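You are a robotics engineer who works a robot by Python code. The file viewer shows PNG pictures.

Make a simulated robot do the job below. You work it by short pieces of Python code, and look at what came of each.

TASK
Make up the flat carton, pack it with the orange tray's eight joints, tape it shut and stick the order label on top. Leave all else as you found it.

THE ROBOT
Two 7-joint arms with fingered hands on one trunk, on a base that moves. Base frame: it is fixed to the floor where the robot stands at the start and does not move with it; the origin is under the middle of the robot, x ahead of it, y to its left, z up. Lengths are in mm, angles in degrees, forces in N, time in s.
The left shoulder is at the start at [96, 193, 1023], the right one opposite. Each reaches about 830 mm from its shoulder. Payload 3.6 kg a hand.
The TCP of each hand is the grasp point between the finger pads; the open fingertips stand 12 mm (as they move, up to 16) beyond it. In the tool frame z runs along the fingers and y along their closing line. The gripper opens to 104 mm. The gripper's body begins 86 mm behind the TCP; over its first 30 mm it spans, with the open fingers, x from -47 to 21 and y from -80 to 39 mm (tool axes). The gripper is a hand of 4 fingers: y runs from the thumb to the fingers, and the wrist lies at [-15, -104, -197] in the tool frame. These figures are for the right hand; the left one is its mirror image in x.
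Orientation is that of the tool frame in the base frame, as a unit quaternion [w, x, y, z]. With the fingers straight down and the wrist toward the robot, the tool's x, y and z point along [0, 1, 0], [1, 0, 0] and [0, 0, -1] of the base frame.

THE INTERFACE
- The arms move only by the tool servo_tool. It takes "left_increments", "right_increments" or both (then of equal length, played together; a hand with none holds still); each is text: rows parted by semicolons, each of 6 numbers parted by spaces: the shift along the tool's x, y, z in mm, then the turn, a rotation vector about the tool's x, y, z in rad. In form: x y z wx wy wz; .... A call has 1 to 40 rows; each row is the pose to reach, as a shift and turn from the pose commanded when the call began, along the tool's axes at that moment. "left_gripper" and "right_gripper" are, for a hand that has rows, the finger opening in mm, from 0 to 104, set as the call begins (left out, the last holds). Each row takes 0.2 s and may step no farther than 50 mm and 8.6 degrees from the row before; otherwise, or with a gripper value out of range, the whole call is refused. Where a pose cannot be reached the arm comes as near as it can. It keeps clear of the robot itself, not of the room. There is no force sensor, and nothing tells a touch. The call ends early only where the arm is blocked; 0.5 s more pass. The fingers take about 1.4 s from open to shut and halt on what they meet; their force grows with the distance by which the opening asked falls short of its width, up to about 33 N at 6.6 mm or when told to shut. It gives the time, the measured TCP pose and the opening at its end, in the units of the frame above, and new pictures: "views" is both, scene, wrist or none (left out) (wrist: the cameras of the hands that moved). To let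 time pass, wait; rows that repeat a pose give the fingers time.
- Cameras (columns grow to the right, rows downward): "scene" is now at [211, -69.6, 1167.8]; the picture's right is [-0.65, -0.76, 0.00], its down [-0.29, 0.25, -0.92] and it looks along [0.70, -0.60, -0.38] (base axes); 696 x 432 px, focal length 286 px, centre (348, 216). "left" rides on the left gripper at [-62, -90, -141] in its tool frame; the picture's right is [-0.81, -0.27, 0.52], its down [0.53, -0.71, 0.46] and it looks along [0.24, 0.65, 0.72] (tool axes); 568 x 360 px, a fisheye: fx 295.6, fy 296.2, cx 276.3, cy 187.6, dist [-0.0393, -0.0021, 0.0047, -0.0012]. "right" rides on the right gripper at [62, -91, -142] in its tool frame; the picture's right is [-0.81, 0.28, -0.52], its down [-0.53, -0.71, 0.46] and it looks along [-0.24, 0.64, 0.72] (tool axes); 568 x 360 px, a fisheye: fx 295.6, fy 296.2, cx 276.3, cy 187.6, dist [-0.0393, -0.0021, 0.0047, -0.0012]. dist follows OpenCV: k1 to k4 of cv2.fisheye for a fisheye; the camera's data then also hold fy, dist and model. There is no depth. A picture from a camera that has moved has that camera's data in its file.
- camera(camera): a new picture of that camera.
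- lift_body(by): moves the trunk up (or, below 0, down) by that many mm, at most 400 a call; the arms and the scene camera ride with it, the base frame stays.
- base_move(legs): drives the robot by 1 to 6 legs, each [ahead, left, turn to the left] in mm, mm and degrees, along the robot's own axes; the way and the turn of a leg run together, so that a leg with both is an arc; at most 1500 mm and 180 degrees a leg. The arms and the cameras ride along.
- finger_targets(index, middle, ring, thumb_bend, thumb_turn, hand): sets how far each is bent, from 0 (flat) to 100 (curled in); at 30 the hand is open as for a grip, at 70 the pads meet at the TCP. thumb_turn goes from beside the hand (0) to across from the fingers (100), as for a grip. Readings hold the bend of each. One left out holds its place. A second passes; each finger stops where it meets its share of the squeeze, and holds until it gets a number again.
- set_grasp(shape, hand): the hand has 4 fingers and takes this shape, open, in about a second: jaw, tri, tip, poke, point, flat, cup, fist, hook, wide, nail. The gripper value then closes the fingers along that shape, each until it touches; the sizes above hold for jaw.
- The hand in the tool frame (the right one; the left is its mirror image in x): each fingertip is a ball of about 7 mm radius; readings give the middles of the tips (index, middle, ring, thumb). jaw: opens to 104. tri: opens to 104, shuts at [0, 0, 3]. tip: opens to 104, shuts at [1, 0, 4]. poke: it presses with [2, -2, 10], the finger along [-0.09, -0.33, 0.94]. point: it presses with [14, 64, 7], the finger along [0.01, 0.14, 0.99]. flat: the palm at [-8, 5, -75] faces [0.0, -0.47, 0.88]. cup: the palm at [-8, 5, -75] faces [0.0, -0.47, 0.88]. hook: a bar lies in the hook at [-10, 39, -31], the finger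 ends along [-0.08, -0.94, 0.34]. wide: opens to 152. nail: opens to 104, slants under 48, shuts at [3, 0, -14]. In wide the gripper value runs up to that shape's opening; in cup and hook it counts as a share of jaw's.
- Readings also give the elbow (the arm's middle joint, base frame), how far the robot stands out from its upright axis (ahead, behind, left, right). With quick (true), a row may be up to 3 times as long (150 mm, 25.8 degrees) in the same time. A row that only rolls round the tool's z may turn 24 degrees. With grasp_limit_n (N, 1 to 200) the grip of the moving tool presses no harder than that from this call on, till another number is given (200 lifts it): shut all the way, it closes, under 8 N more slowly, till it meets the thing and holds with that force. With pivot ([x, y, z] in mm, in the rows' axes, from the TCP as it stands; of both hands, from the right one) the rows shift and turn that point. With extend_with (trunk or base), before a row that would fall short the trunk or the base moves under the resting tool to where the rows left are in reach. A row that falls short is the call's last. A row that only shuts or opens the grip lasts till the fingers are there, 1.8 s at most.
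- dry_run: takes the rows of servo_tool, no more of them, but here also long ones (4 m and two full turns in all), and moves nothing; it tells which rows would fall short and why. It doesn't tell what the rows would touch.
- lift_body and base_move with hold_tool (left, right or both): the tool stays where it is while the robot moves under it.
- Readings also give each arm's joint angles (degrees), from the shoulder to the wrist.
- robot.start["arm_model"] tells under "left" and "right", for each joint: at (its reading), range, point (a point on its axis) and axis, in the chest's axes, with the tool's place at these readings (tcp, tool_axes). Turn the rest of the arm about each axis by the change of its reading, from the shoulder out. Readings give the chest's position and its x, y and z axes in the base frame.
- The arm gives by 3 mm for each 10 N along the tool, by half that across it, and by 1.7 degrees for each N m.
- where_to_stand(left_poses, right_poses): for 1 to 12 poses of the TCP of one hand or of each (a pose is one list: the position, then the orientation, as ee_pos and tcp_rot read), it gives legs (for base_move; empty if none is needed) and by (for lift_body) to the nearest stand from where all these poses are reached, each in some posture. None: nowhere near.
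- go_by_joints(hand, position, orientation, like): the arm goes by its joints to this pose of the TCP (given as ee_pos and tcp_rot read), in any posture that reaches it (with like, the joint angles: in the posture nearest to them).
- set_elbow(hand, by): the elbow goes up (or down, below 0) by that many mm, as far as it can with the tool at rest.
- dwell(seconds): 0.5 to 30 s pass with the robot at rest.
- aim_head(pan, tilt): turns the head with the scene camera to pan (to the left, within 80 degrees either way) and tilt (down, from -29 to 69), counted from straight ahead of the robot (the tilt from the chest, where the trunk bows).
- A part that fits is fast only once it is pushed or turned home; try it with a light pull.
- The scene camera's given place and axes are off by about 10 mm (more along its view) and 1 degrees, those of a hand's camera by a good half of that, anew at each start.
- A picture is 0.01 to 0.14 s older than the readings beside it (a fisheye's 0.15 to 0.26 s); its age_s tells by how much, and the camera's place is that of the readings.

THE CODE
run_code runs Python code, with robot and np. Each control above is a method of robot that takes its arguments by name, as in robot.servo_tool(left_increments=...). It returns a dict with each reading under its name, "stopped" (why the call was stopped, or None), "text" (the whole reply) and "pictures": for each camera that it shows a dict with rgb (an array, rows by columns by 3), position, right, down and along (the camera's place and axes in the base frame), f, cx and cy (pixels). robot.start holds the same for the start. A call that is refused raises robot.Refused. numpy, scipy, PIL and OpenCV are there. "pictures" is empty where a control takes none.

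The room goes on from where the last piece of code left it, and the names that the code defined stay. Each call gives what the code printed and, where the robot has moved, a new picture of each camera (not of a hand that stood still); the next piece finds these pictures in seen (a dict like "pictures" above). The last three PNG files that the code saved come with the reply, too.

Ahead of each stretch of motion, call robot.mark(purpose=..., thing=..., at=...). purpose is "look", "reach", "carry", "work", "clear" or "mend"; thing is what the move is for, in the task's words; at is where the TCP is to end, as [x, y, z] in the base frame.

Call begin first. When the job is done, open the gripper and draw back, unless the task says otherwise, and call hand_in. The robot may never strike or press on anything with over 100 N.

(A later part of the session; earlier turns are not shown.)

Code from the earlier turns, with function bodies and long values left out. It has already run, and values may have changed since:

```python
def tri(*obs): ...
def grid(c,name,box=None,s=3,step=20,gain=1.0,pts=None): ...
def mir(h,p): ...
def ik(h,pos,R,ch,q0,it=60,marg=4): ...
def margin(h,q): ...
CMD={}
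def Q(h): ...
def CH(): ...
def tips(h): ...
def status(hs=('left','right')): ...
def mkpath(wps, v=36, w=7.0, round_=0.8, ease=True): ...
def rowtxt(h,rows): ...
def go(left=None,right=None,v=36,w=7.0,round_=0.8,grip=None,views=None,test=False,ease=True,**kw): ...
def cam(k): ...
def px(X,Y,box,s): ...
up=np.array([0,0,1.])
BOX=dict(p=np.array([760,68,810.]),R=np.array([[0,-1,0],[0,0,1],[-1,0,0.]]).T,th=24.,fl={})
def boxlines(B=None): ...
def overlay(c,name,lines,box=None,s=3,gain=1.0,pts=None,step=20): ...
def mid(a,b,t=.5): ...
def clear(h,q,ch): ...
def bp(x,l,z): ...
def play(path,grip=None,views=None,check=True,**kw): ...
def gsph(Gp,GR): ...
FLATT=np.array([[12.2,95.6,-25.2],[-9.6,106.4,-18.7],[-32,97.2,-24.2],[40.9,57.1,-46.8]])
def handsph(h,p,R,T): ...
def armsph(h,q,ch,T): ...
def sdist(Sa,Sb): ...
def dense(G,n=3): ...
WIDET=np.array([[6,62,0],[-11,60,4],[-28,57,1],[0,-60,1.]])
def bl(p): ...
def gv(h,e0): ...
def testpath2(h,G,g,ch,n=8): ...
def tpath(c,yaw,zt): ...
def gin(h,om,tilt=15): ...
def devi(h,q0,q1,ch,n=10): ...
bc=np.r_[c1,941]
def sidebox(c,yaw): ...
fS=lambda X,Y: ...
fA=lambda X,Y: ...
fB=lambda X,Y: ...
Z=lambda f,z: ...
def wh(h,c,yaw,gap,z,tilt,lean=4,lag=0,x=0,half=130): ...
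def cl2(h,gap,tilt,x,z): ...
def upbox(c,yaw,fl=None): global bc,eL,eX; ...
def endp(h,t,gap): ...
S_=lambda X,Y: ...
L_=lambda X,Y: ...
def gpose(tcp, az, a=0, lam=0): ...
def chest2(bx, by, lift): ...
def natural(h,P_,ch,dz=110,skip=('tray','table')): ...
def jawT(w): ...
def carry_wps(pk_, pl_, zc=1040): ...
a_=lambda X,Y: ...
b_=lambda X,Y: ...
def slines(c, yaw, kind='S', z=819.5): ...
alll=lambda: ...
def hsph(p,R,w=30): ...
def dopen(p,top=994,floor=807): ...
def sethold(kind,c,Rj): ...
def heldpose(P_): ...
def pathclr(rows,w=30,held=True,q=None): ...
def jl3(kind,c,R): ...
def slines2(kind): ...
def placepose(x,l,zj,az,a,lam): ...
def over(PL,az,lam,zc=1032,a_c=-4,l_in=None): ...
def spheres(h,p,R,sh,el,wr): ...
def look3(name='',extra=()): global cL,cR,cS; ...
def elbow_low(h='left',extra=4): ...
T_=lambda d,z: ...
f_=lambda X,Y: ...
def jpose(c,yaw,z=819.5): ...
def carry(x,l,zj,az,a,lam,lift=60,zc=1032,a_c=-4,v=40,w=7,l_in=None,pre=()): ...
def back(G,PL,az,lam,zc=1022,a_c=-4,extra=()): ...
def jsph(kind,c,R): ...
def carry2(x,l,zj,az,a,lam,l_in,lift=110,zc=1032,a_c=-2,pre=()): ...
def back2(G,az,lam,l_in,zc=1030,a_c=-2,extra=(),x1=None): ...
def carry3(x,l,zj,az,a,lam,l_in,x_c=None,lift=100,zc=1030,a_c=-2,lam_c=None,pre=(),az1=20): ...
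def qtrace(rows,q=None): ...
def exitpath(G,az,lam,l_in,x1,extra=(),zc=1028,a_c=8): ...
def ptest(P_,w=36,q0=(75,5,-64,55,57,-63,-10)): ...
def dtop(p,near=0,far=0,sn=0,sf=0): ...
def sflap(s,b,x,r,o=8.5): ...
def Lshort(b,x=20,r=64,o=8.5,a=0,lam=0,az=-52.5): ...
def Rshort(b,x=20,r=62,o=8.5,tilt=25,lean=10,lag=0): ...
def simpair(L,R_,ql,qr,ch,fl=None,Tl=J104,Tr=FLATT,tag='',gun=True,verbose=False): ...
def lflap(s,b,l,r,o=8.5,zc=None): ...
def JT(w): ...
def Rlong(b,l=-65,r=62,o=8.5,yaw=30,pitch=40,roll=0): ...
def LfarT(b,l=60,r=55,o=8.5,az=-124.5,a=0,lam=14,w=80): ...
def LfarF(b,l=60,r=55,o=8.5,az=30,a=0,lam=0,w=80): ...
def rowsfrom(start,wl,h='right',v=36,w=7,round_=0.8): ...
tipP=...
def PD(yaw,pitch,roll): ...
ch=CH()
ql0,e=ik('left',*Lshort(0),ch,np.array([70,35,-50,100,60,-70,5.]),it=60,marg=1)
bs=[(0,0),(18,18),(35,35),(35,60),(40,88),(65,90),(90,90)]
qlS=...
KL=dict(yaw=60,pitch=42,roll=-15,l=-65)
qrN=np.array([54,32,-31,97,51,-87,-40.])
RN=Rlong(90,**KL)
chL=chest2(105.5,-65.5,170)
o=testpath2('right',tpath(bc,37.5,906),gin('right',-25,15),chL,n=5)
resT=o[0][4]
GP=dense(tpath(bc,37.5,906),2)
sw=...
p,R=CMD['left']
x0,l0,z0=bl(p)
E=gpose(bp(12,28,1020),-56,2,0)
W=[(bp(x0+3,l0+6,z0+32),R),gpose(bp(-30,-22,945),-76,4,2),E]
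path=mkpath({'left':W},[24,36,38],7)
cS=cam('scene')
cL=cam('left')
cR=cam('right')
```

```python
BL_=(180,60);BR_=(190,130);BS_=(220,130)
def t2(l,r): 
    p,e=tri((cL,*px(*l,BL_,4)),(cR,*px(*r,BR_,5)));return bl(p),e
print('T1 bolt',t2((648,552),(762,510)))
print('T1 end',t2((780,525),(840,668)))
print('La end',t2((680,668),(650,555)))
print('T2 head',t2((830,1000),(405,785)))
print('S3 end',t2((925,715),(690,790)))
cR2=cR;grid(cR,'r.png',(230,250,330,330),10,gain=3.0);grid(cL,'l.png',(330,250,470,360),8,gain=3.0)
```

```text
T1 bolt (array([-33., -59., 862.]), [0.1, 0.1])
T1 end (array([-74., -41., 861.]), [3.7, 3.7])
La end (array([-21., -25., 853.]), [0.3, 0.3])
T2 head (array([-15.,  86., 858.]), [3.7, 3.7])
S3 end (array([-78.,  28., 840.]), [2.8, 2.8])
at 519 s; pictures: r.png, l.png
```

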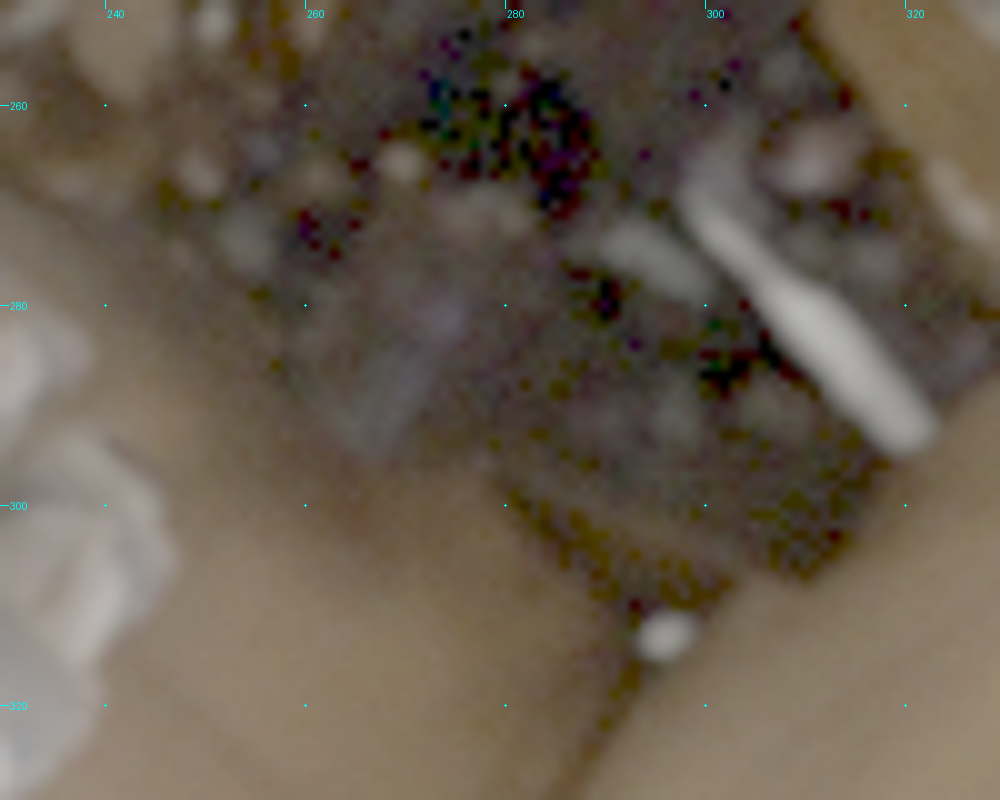

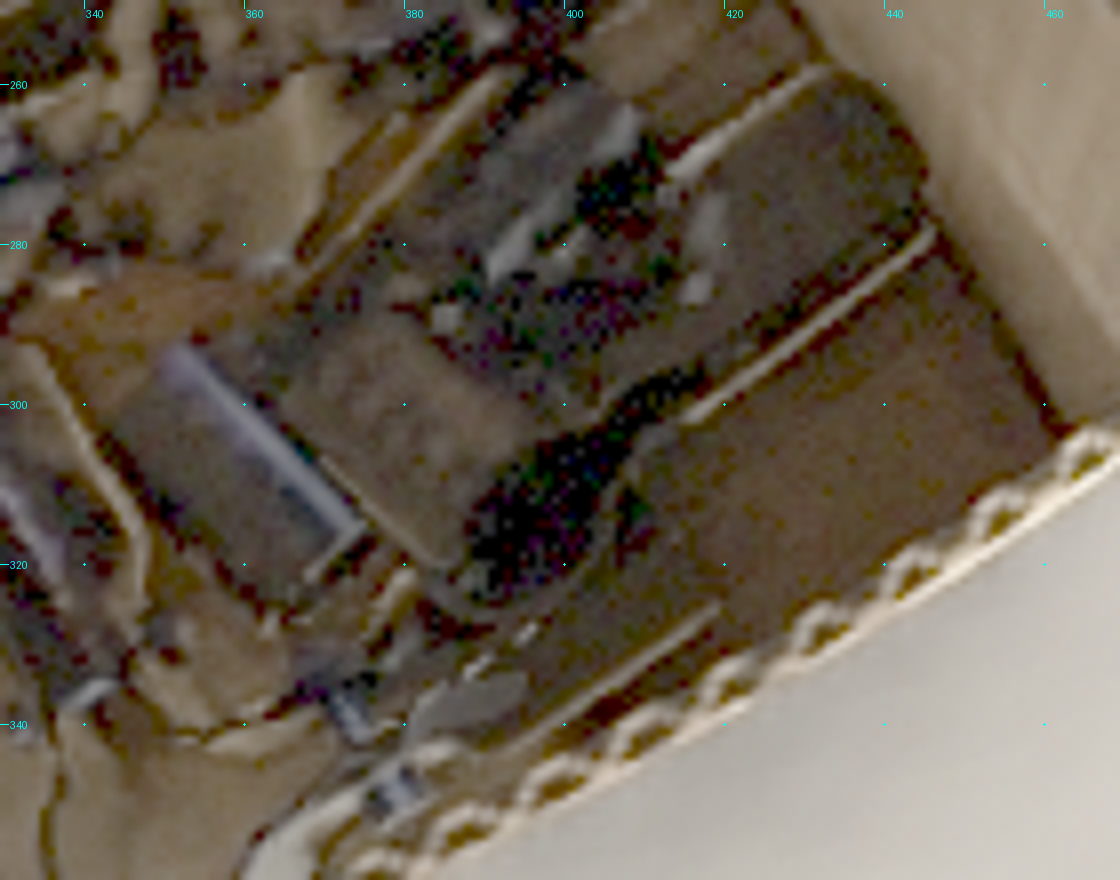

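```python
KW=dict(tilt=24,lean=10,lag=8)
RS=lambda b,o=8.5,r=None: Rshort(b,r=66-22*b/90 if r is None else r,o=o,**KW)
LS=lambda b,o=8.5,r=None: Lshort(b,r=68-4*b/90 if r is None else r,o=o)
L0=LS(0,o=19);R0=RS(0,o=15)
pl,pr=CMD['left'],CMD['right']
WL=[(np.r_[L0[0][:2],1019.],L0[1]),L0];WR=[mid(pr,R0,.7),R0]
path=mkpath({'left':WL,'right':WR},[13,24],7)
simpair(path['left'],path['right'],Q('left'),Q('right'),CH(),(0,0,0,0),tag='start');print(len(path['left']),[bl(P_[0]).tolist() for P_ in path['left']])
robot.mark(purpose='reach',thing='short top flaps of the carton',at=[float(x) for x in L0[0]])
play(path,grip={'left':104},grasp_limit_n=200)
status();print([bl(t) for t in tips('left')],[bl(t) for t in tips('right')])
look3()
```

```text
start {'mL': (41, 6, ''), 'mR': (13, 6, ''), 'lfing': (0, 8, 'fing'), 'rfing': (6, 8, 'fing')} 
    L [ 70.  37. -55. 102.  63. -68.  -0.] [ 367.  298. 1110.] R [  77.   14.  -12.   52.   61. -102.   70.] [ 425. -325. 1129.]
9 [[12.0, 31.0, 1020.0], [14.0, 40.0, 1020.0], [15.0, 52.0, 1020.0], [17.0, 64.0, 1019.0], [18.0, 76.0, 1019.0], [20.0, 85.0, 1013.0], [20.0, 88.0, 996.0], [20.0, 88.0, 979.0], [20.0, 88.0, 974.0]]
left tcp [611.5  -1.1 976.2] err [-0.6 -0.5  2.2] rot [ 0.2 -0.2 -0.2] q [ 70.  37. -54. 103.  62. -68.  -0.] el [367.9, 296.8, 1111.2] w 97.1 {}
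right tcp [ 708.2 -156.3 1062.9] err [-0.3  0.2  1. ] rot [-0.  -0.3 -0.1] q [  78.   15.  -14.   52.   64. -101.   71.] el [426.0, -329.2, 1130.4] w 96.0 {}
t 521.2 base [105.5, -65.5, 0.1] chest [130.0, -63.6, 1265.8]
[array([ 14.,  31., 974.]), array([ 30.,  29., 972.]), array([ 46.,  28., 976.]), array([ 19., 147., 975.])] [array([  35., -154.,  990.]), array([  19., -149.,  972.]), array([  -6., -144.,  971.]), array([  40., -166., 1042.])]
Traceback (most recent call last):
  File "code39", line 29, in boxlines
    return [(bw(a,B),bw(b,B)) for a,b in L]
             ~~^^^^^
  File "code39", line 13, in bw
    def bw(name,B=None): B=B or BOX;return B['p']+B['R']@bpt(name,B['th'],B['fl'])
                                                         ~~~^^^^^^^^^^^^^^^^^^^^^^
  File "code39", line 7, in bpt
    c=bcorn(th);sg=1 if name[-1]=='+' else -1
  File "code39", line 4, in bcorn
    t=np.radians(th);return dict(A=np.array([0,0.]),D=np.array([BL_,0]),C=np.array([BL_+BW_*np.cos(t),BW_*np.sin(t)]),B=np.array([BW_*np.cos(t),BW_*np.sin(t)]))
                                                      ~~~~~~~~^^^^^^^^^
ValueError: setting an array element with a sequence. The requested array has an inhomogeneous shape after 1 dimensions. The detected shape was (2,) + inhomogeneous part.
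at 523 s; pictures: scene, right, left
```

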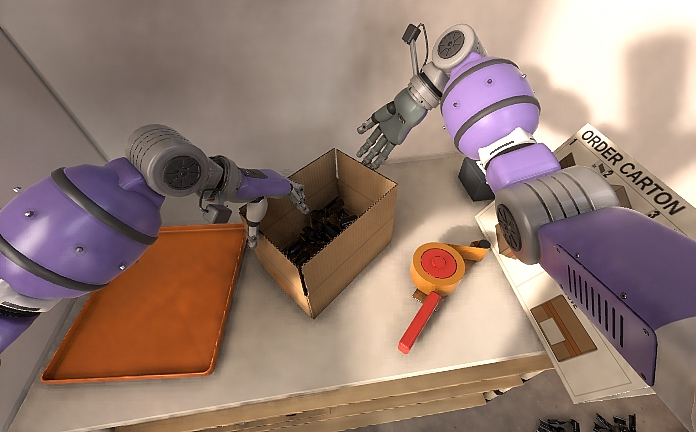

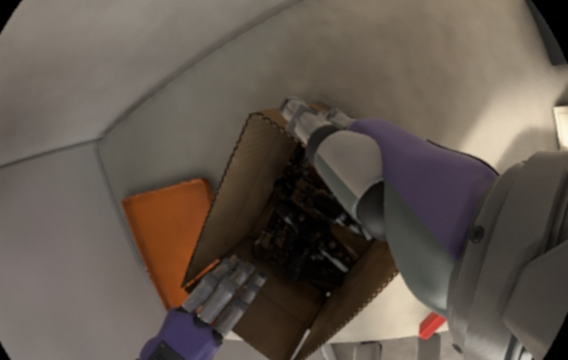

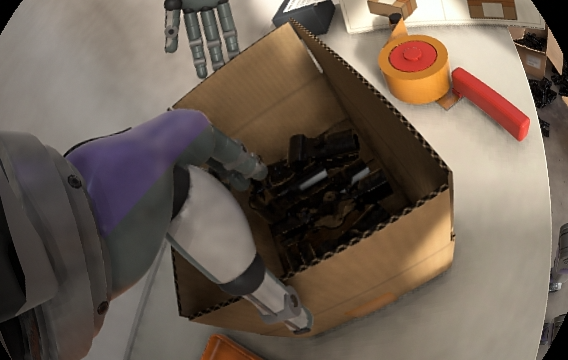

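```python
BL_=260.
def flaplines(near=0,far=0,sn=0,sf=0):
    BOX['fl'].update({'AB-':sn,'CD-':sf,'BC-':near,'AD-':far});return boxlines()
def look4(fl=(0,0,0,0),extra=(),sb=(200,100,440,340),rb=(100,40,500,360),lb=(100,0,568,360)):
    global cS,cL,cR
    cS=cam('scene');cL=cam('left');cR=cam('right');L=flaplines(*fl)+list(extra)
    overlay(cS,'s.png',L,sb,4.2,gain=1.4);overlay(cR,'r.png',L,rb,2.8,gain=1.6);overlay(cL,'l.png',L,lb,2.6,gain=1.5)
def both_():
    for h in('left','right'): print(h,gv(h,np.zeros(3)),[bl(t).tolist() for t in tips(h)],np.round(Q(h)))
bs=[0,14,28,42]
path=mkpath({'left':[LS(b) for b in bs],'right':[RS(b) for b in bs]},[10,13,13,13],7,round_=0.5)
robot.mark(purpose='work',thing='short top flaps of the carton',at=[float(x) for x in LS(90)[0]])
play(path);both_();look4((0,0,40,40))
```

```text
left ('give x,l,z', array([-1.3,  0.2,  2.5]), 'rot', array([ 0.4, -0.3, -0.2])) [[13.0, -26.0, 960.0], [29.0, -27.0, 959.0], [45.0, -29.0, 963.0], [18.0, 93.0, 962.0]] [ 73.  27. -57.  91.  59. -67.  -2.]
right ('give x,l,z', array([ 0.3, -2.2,  3.3]), 'rot', array([-1. , -0.3, -0.1])) [[35.0, -110.0, 975.0], [19.0, -105.0, 957.0], [-4.0, -101.0, 957.0], [41.0, -121.0, 1028.0]] [  69.   14.  -14.   67.   63. -100.   78.]
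at 526 s; pictures: scene, right, left, s.png, r.png, l.png
```

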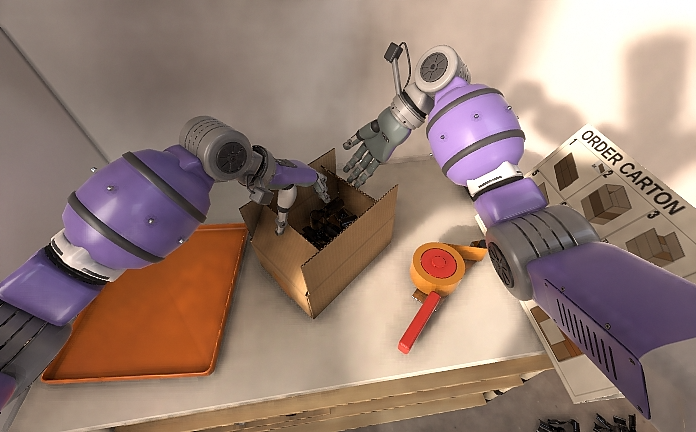

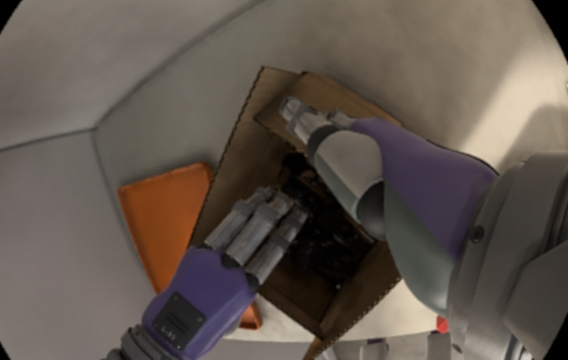

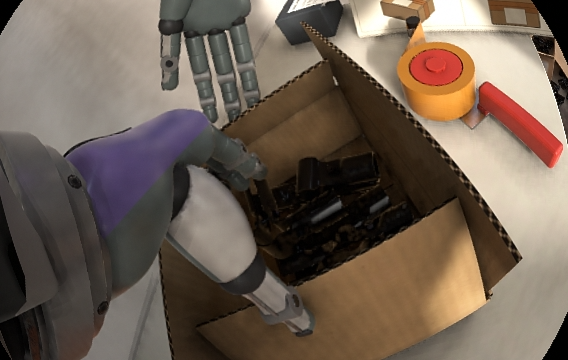

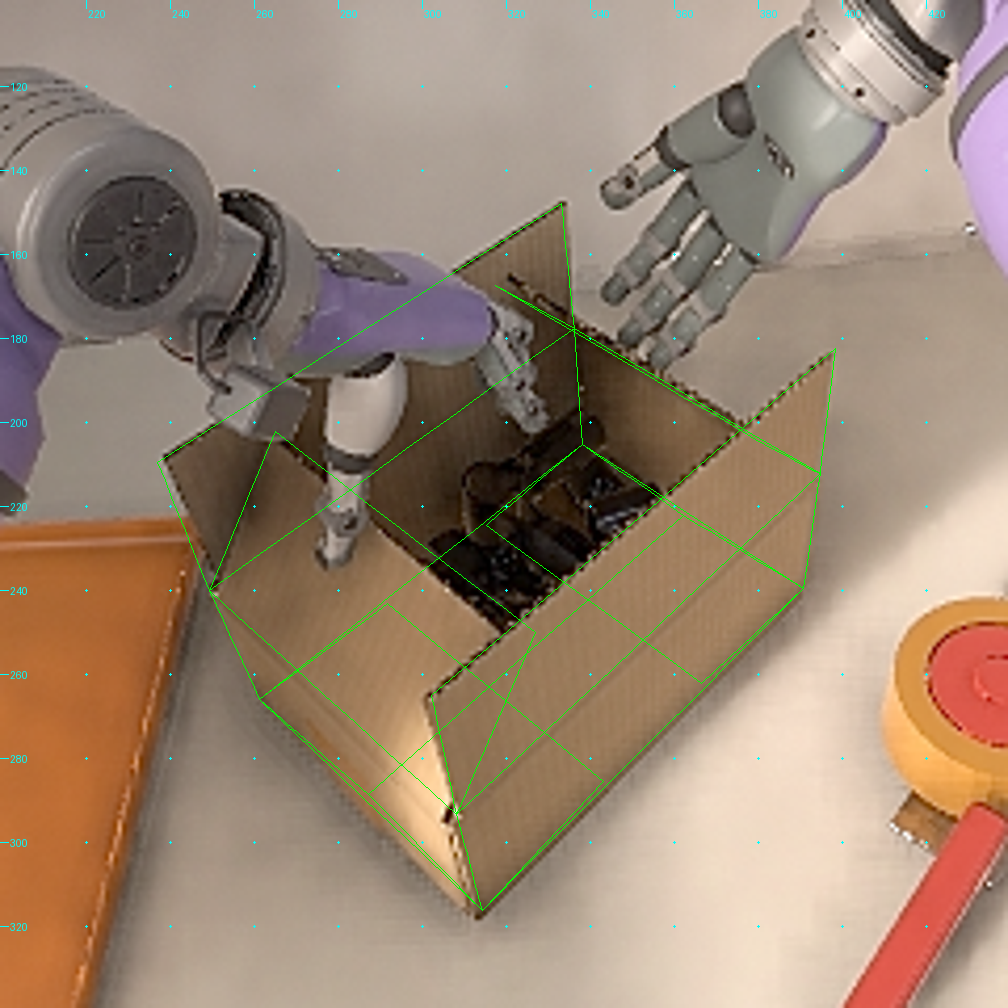

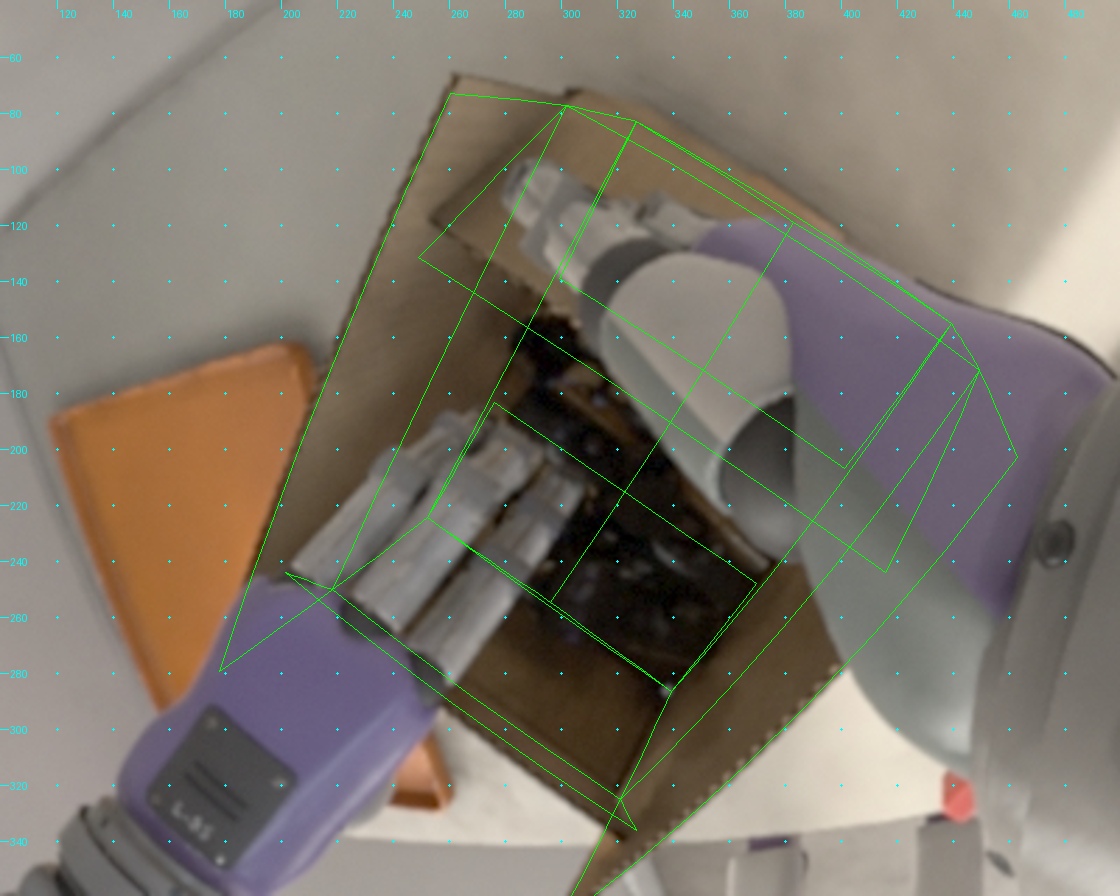

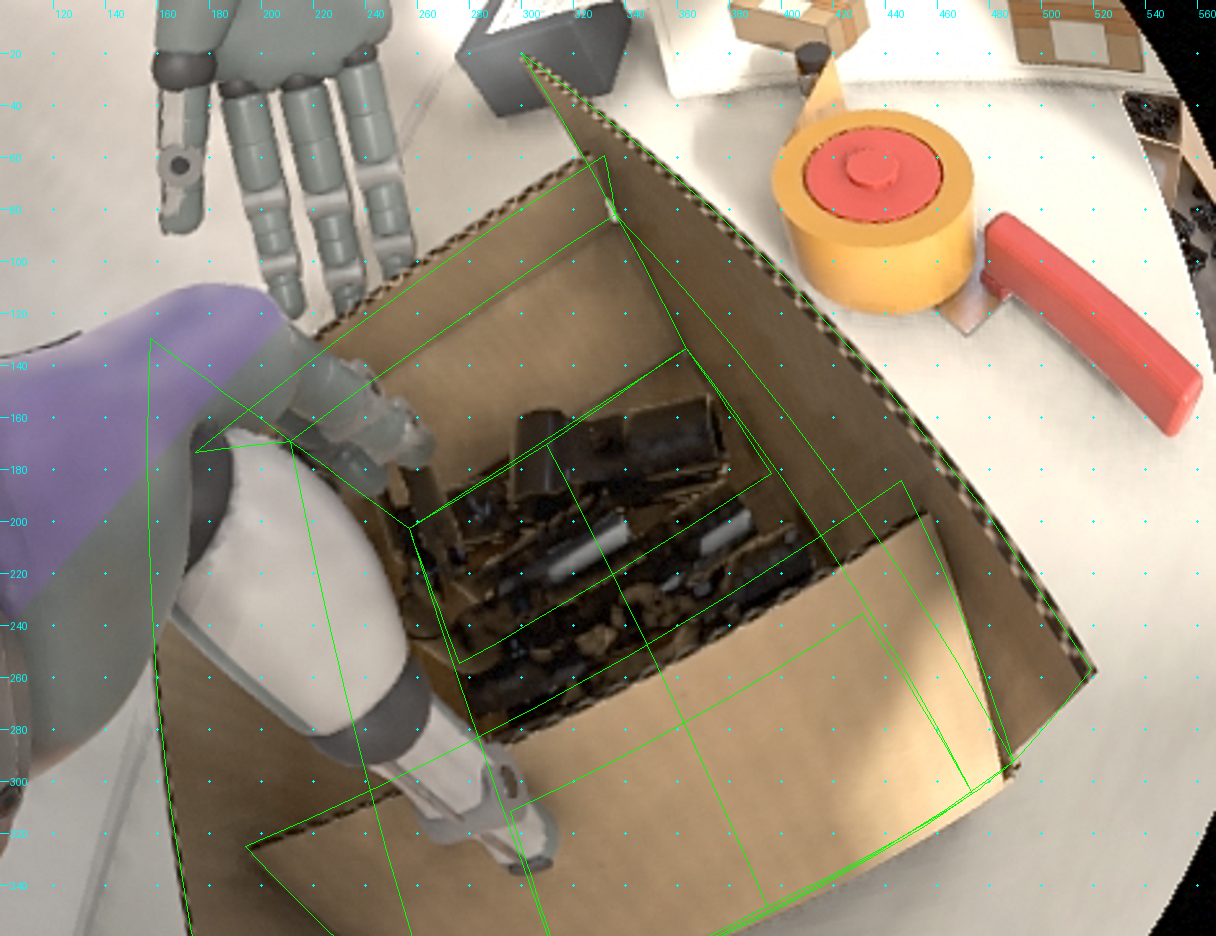

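```python
seq=[(43,58),(45,75),(54,90),(72,91),(90,91)]
WL=[LS(a,o=8.5-4.5*max(0,a-54)/36) for a,b in seq];WR=[RS(min(b,90),o=8.5-4.5*(b-42)/49) for a,b in seq]
path=mkpath({'left':WL,'right':WR},14,7,round_=0.5)
robot.mark(purpose='work',thing='short top flaps of the carton',at=[float(x) for x in WL[-1][0]])
play(path);both_();look4((0,0,90,90))
```

```text
left ('give x,l,z', array([-1.3, -0.4,  5. ]), 'rot', array([ 0.4, -0.4, -0.1])) [[13.0, -52.0, 912.0], [29.0, -54.0, 911.0], [46.0, -55.0, 915.0], [19.0, 63.0, 913.0]] [ 71.  21. -59.  80.  57. -61.  -6.]
right ('give x,l,z', array([-1.5,  1.4,  3. ]), 'rot', array([-0.2, -0.2,  0. ])) [[33.0, -91.0, 930.0], [17.0, -87.0, 910.0], [-6.0, -83.0, 911.0], [39.0, -103.0, 982.0]] [ 64.  12. -15.  67.  62. -96.  76.]
at 529 s; pictures: scene, right, left, s.png, r.png, l.png
```

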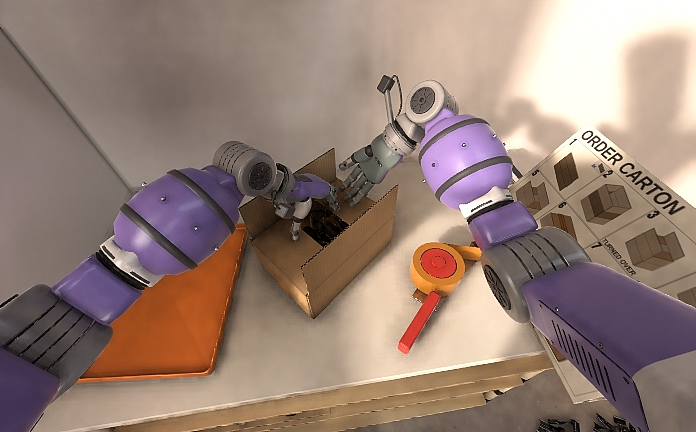

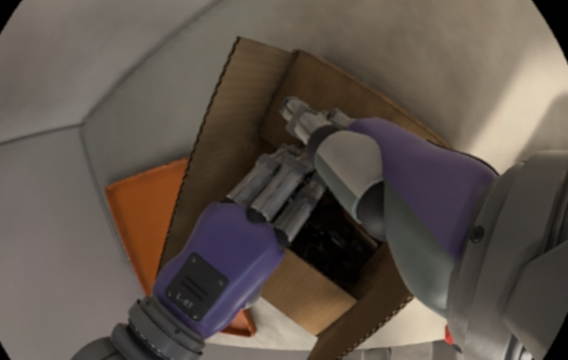

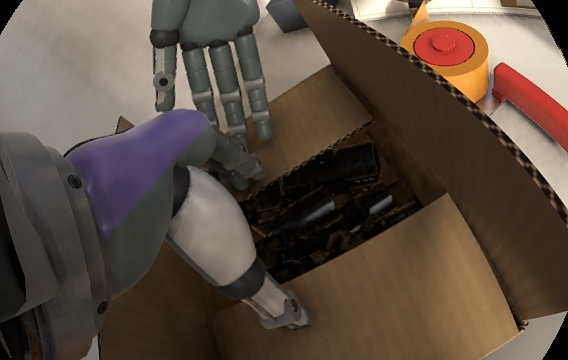

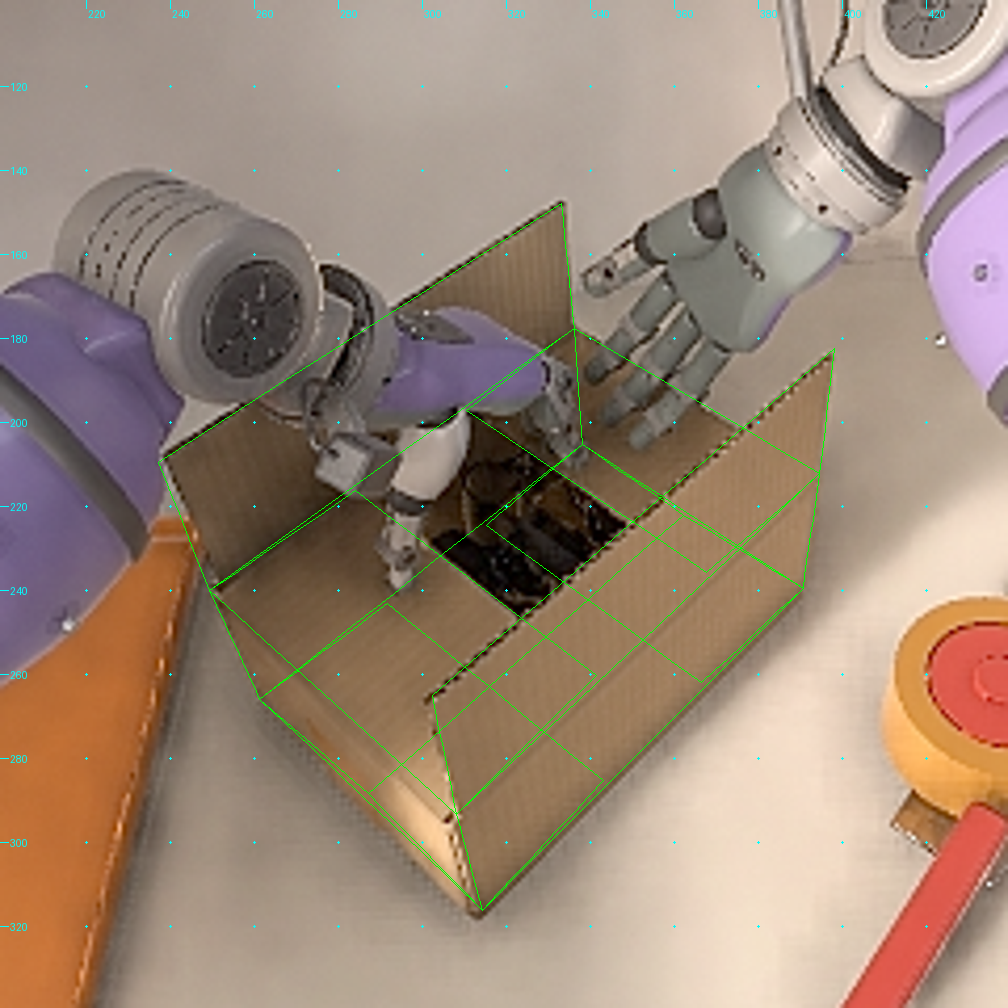

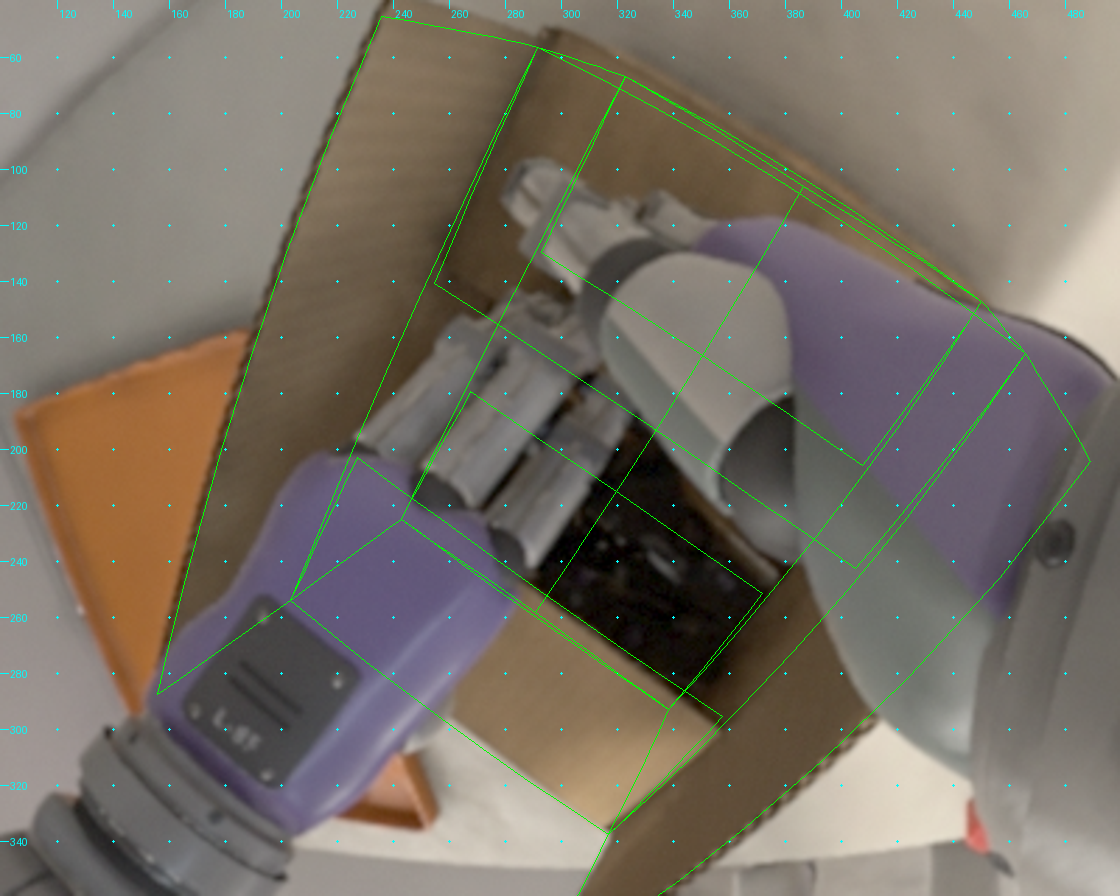

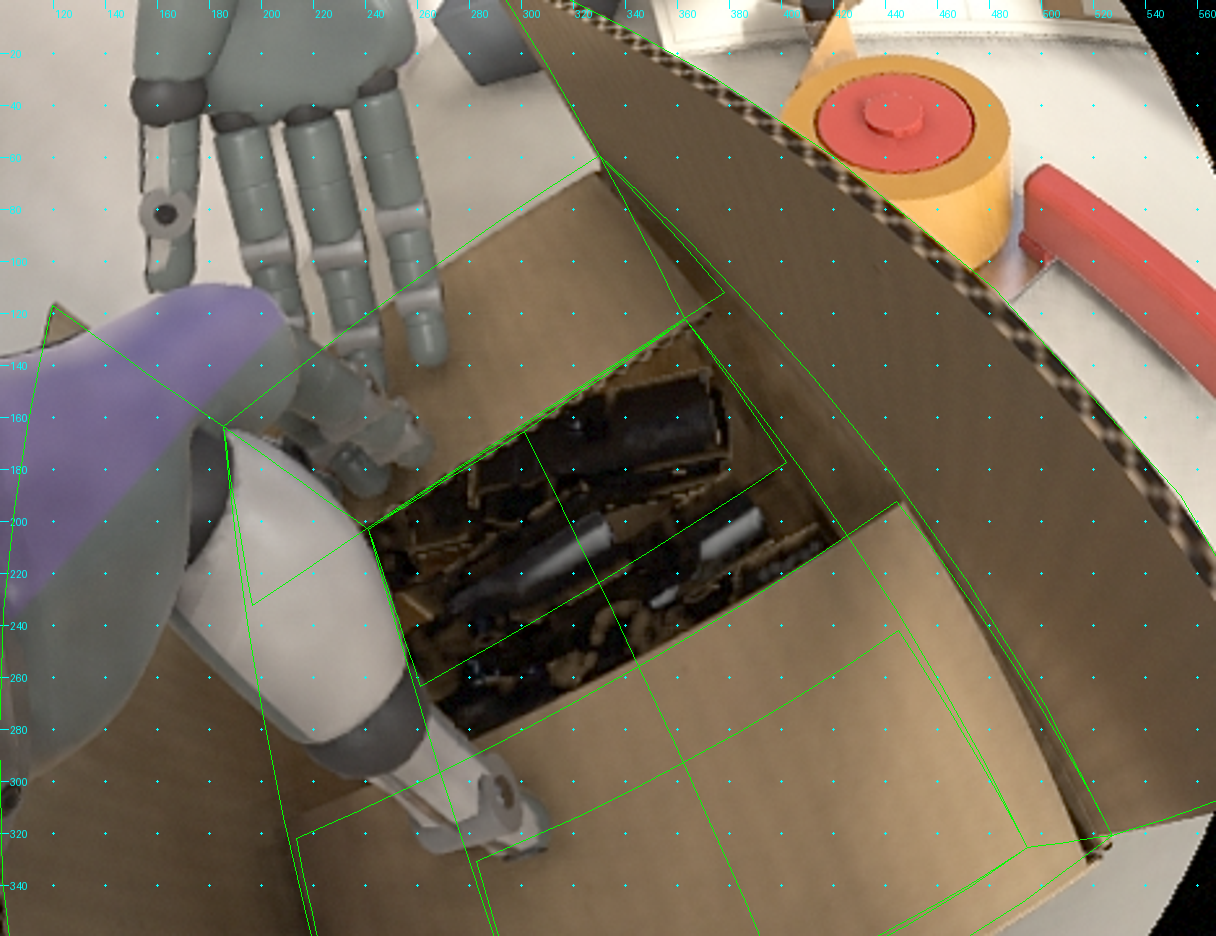

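```python
KL=dict(yaw=60,pitch=42,roll=-15,l=-55)
RL=lambda b,o=8.5,r=None: Rlong(b,r=74-14*b/90 if r is None else r,o=o,**KL)
A0=CMD['right'];B0=RL(0,o=20)
W=[tipP(14,-112,930,A0[1]),tipP(0,-160,936,A0[1]),tipP(-66,-180,942,PD(46,52,60)),tipP(-134,-140,958,PD(57,42,2)),B0]
path=mkpath({'right':W},[20,30,36,36,30],7)
simpair([CMD['left']],path['right'],Q('left'),Q('right'),CH(),(0,0,90,90),tag=str(len(path['right'])))
print([round(min(dtop(c,0,0,90,90)-r for c,r,n_ in handsph('right',*P_,FLATT))) for P_ in path['right']])
print(robot.dry_run(right_increments=rowtxt('right',path['right']))['text'][:300])
```

```text
25 {'mL': (44, 0, ''), 'mR': (10, 10, ''), 'LR': (21, 0, 'fing/fing'), 'lbox': (21, 0, 'palm'), 'lfing': (-8, 0, 'fing'), 'rbox': (27, 0, 'palm'), 'rfing': (-2, 0, 'fing')} 
    L [ 70.  21. -59.  80.  57. -60.  -7.] [ 396.  218. 1090.] R [ 47.  46. -21. 116.  63. -94. -33.] [ 282. -474. 1079.]
[-2, 7, 17, 25, 37, 42, 46, 50, 51, 46, 40, 30, 24, 20, 18, 16, 13, 15, 22, 28, 31, 29, 18, 12, 10]
every row is in reach
right fingertips at the last pose, as now bent (base frame): [[569.0, -198.0, 982.0], [593.0, -198.0, 979.0], [609.0, -216.0, 987.0], [526.0, -216.0, 1008.0]]
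at 531 s; pictures: scene
```

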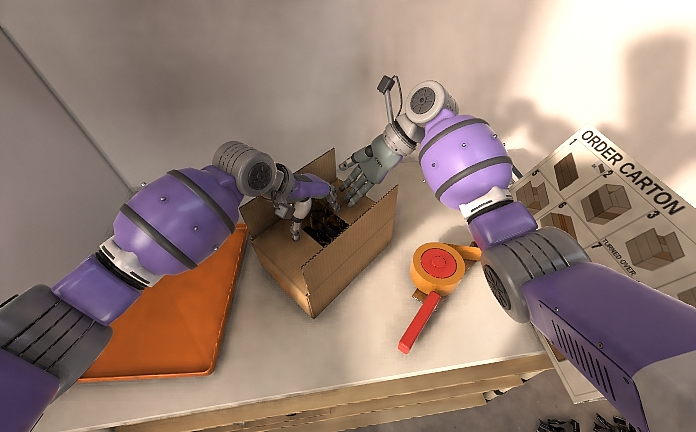

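```python
RL=lambda b,o=8.5,r=None: Rlong(b,r=71-11*b/90 if r is None else r,o=o,**KL)
B0=RL(0,o=18);W[-1]=B0
path=mkpath({'right':W},[20,30,36,36,30],7)
robot.mark(purpose='reach',thing='near long top flap of the carton',at=[float(x) for x in B0[0]])
play(path);both_();status(('right',));look4((0,0,90,90))
```

```text
left ('give x,l,z', array([-1.6, -1. ,  3.3]), 'rot', array([-0.1, -0.4, -0.2])) [[13.0, -53.0, 911.0], [29.0, -55.0, 910.0], [45.0, -56.0, 914.0], [19.0, 62.0, 913.0]] [ 71.  21. -59.  81.  57. -61.  -6.]
right ('give x,l,z', array([ 0.3, -1.5,  0.2]), 'rot', array([-0.2, -0.4, -0. ])) [[-131.0, -42.0, 979.0], [-115.0, -60.0, 973.0], [-111.0, -81.0, 985.0], [-177.0, -30.0, 1005.0]] [ 49.  49. -25. 116.  64. -90. -32.]
right tcp [ 548.1 -293.5  982.4] err [ 1.1 -1.   0.2] rot [ 0.1 -0.5 -0. ] q [ 49.  49. -25. 116.  64. -90. -32.] el [284.0, -484.2, 1089.5] w 96.0 {'card': (58, 'fore')}
t 537.8 base [105.5, -65.5, 0.1] chest [130.6, -64.1, 1266.9]
at 539 s; pictures: scene, right, s.png, r.png, l.png
```

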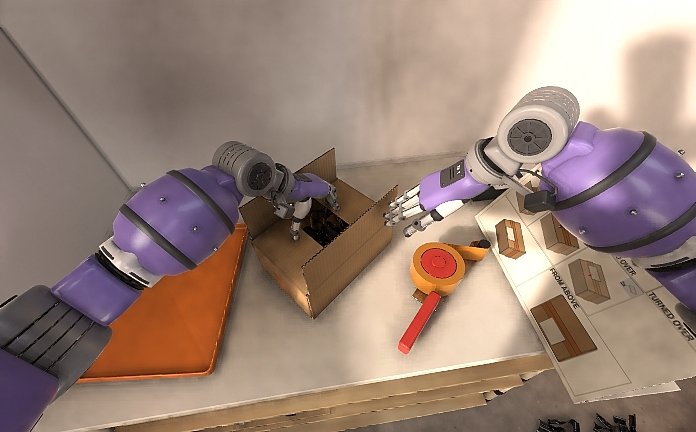

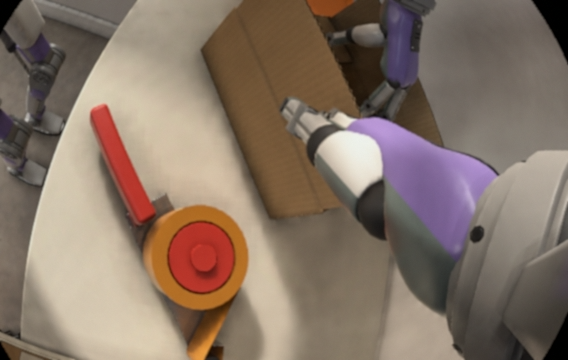

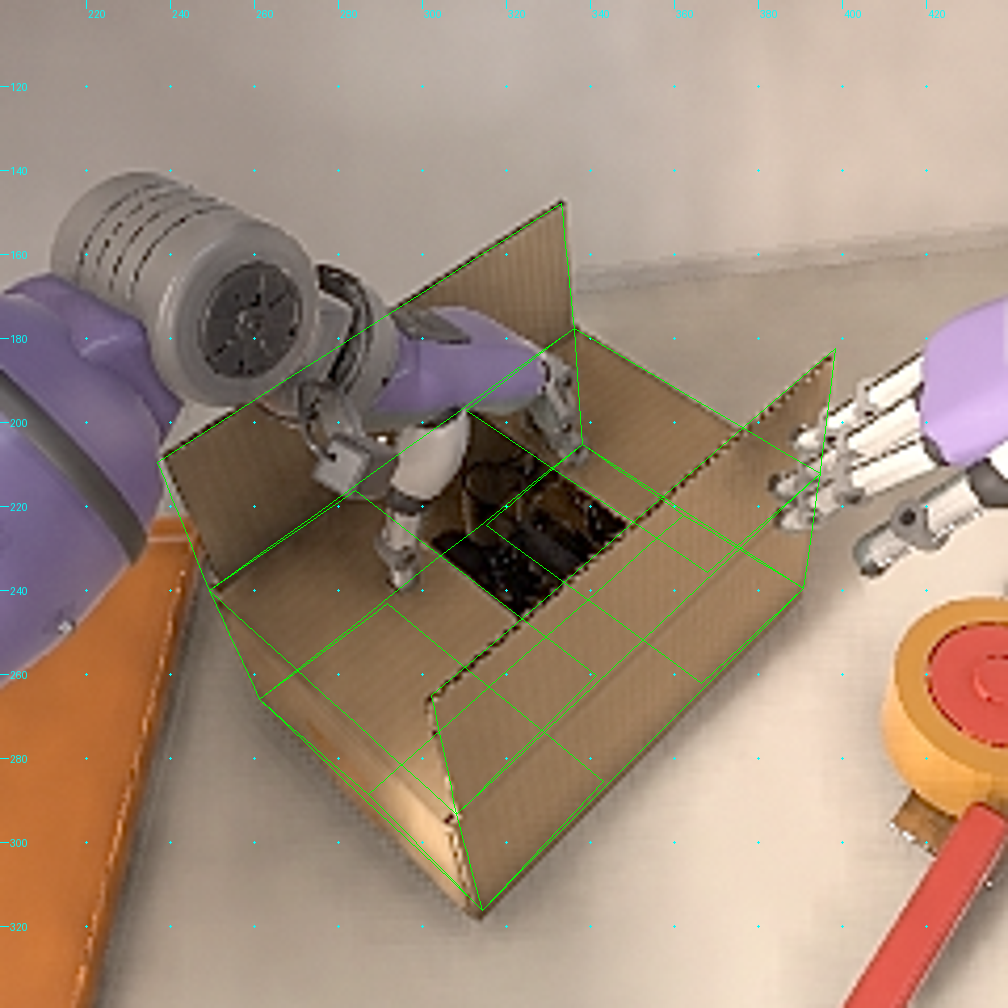

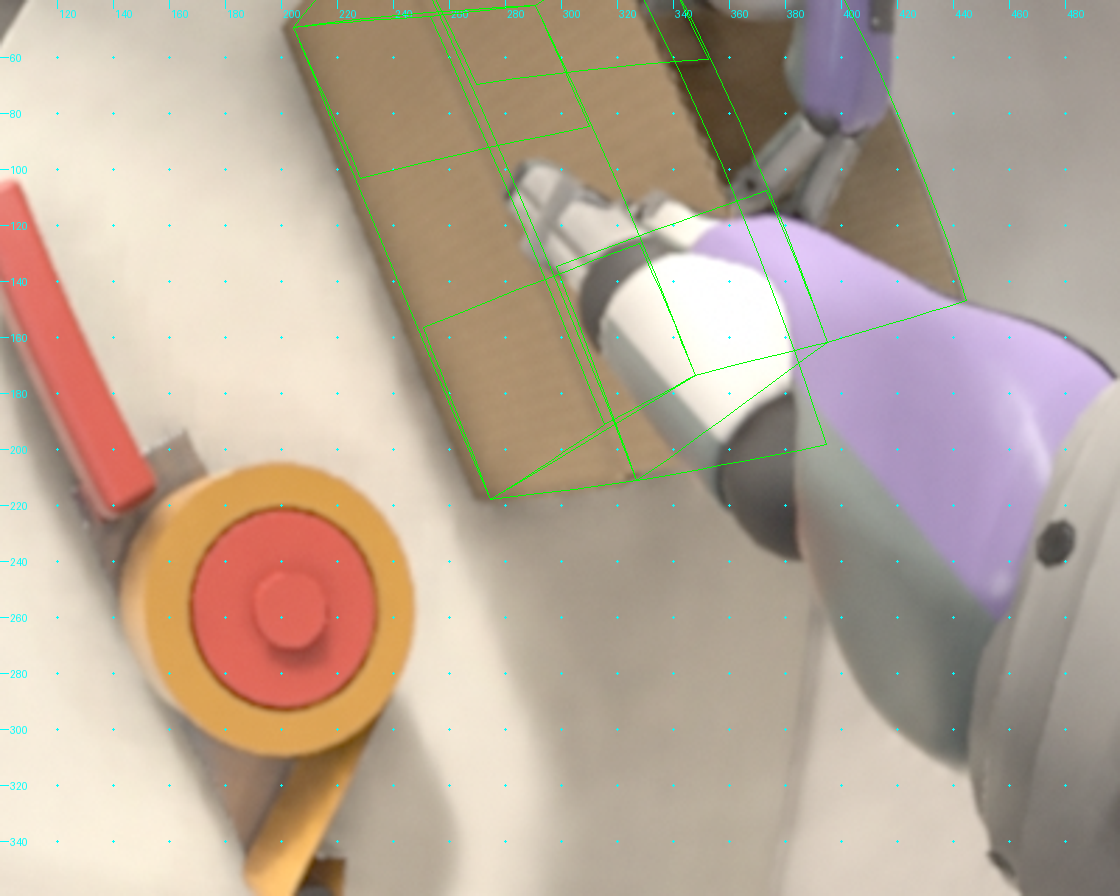

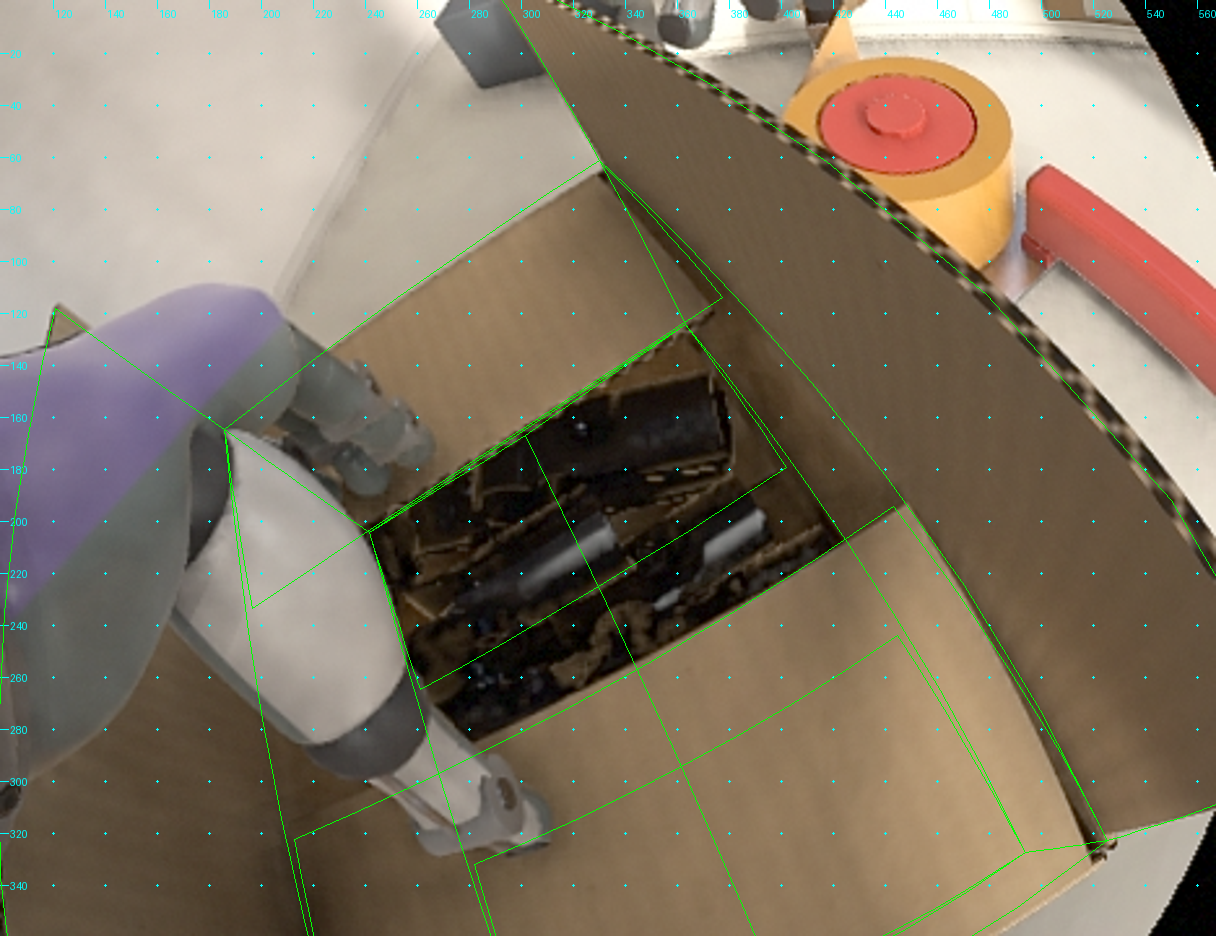

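```python
robot.mark(purpose='work',thing='near long top flap of the carton',at=[float(x) for x in RL(90)[0]])
go(right=[RL(b) for b in (0,14,28,42)],v=[10,12,13,13],round_=0.5);both_();look4((40,0,90,90))
```

```text
left ('give x,l,z', array([-1. , -1.8,  4.7]), 'rot', array([-0.1, -0.4, -0.2])) [[13.0, -54.0, 912.0], [31.0, -56.0, 911.0], [46.0, -57.0, 915.0], [19.0, 59.0, 912.0]] [ 71.  21. -58.  81.  57. -61.  -6.]
right ('give x,l,z', array([-2.3, -2.8,  1.5]), 'rot', array([ 0.4, -1. , -0.2])) [[-73.0, -43.0, 967.0], [-56.0, -60.0, 964.0], [-49.0, -78.0, 980.0], [-119.0, -32.0, 993.0]] [ 56.  40. -31. 105.  59. -89. -34.]
at 544 s; pictures: scene, right, s.png, r.png, l.png
```

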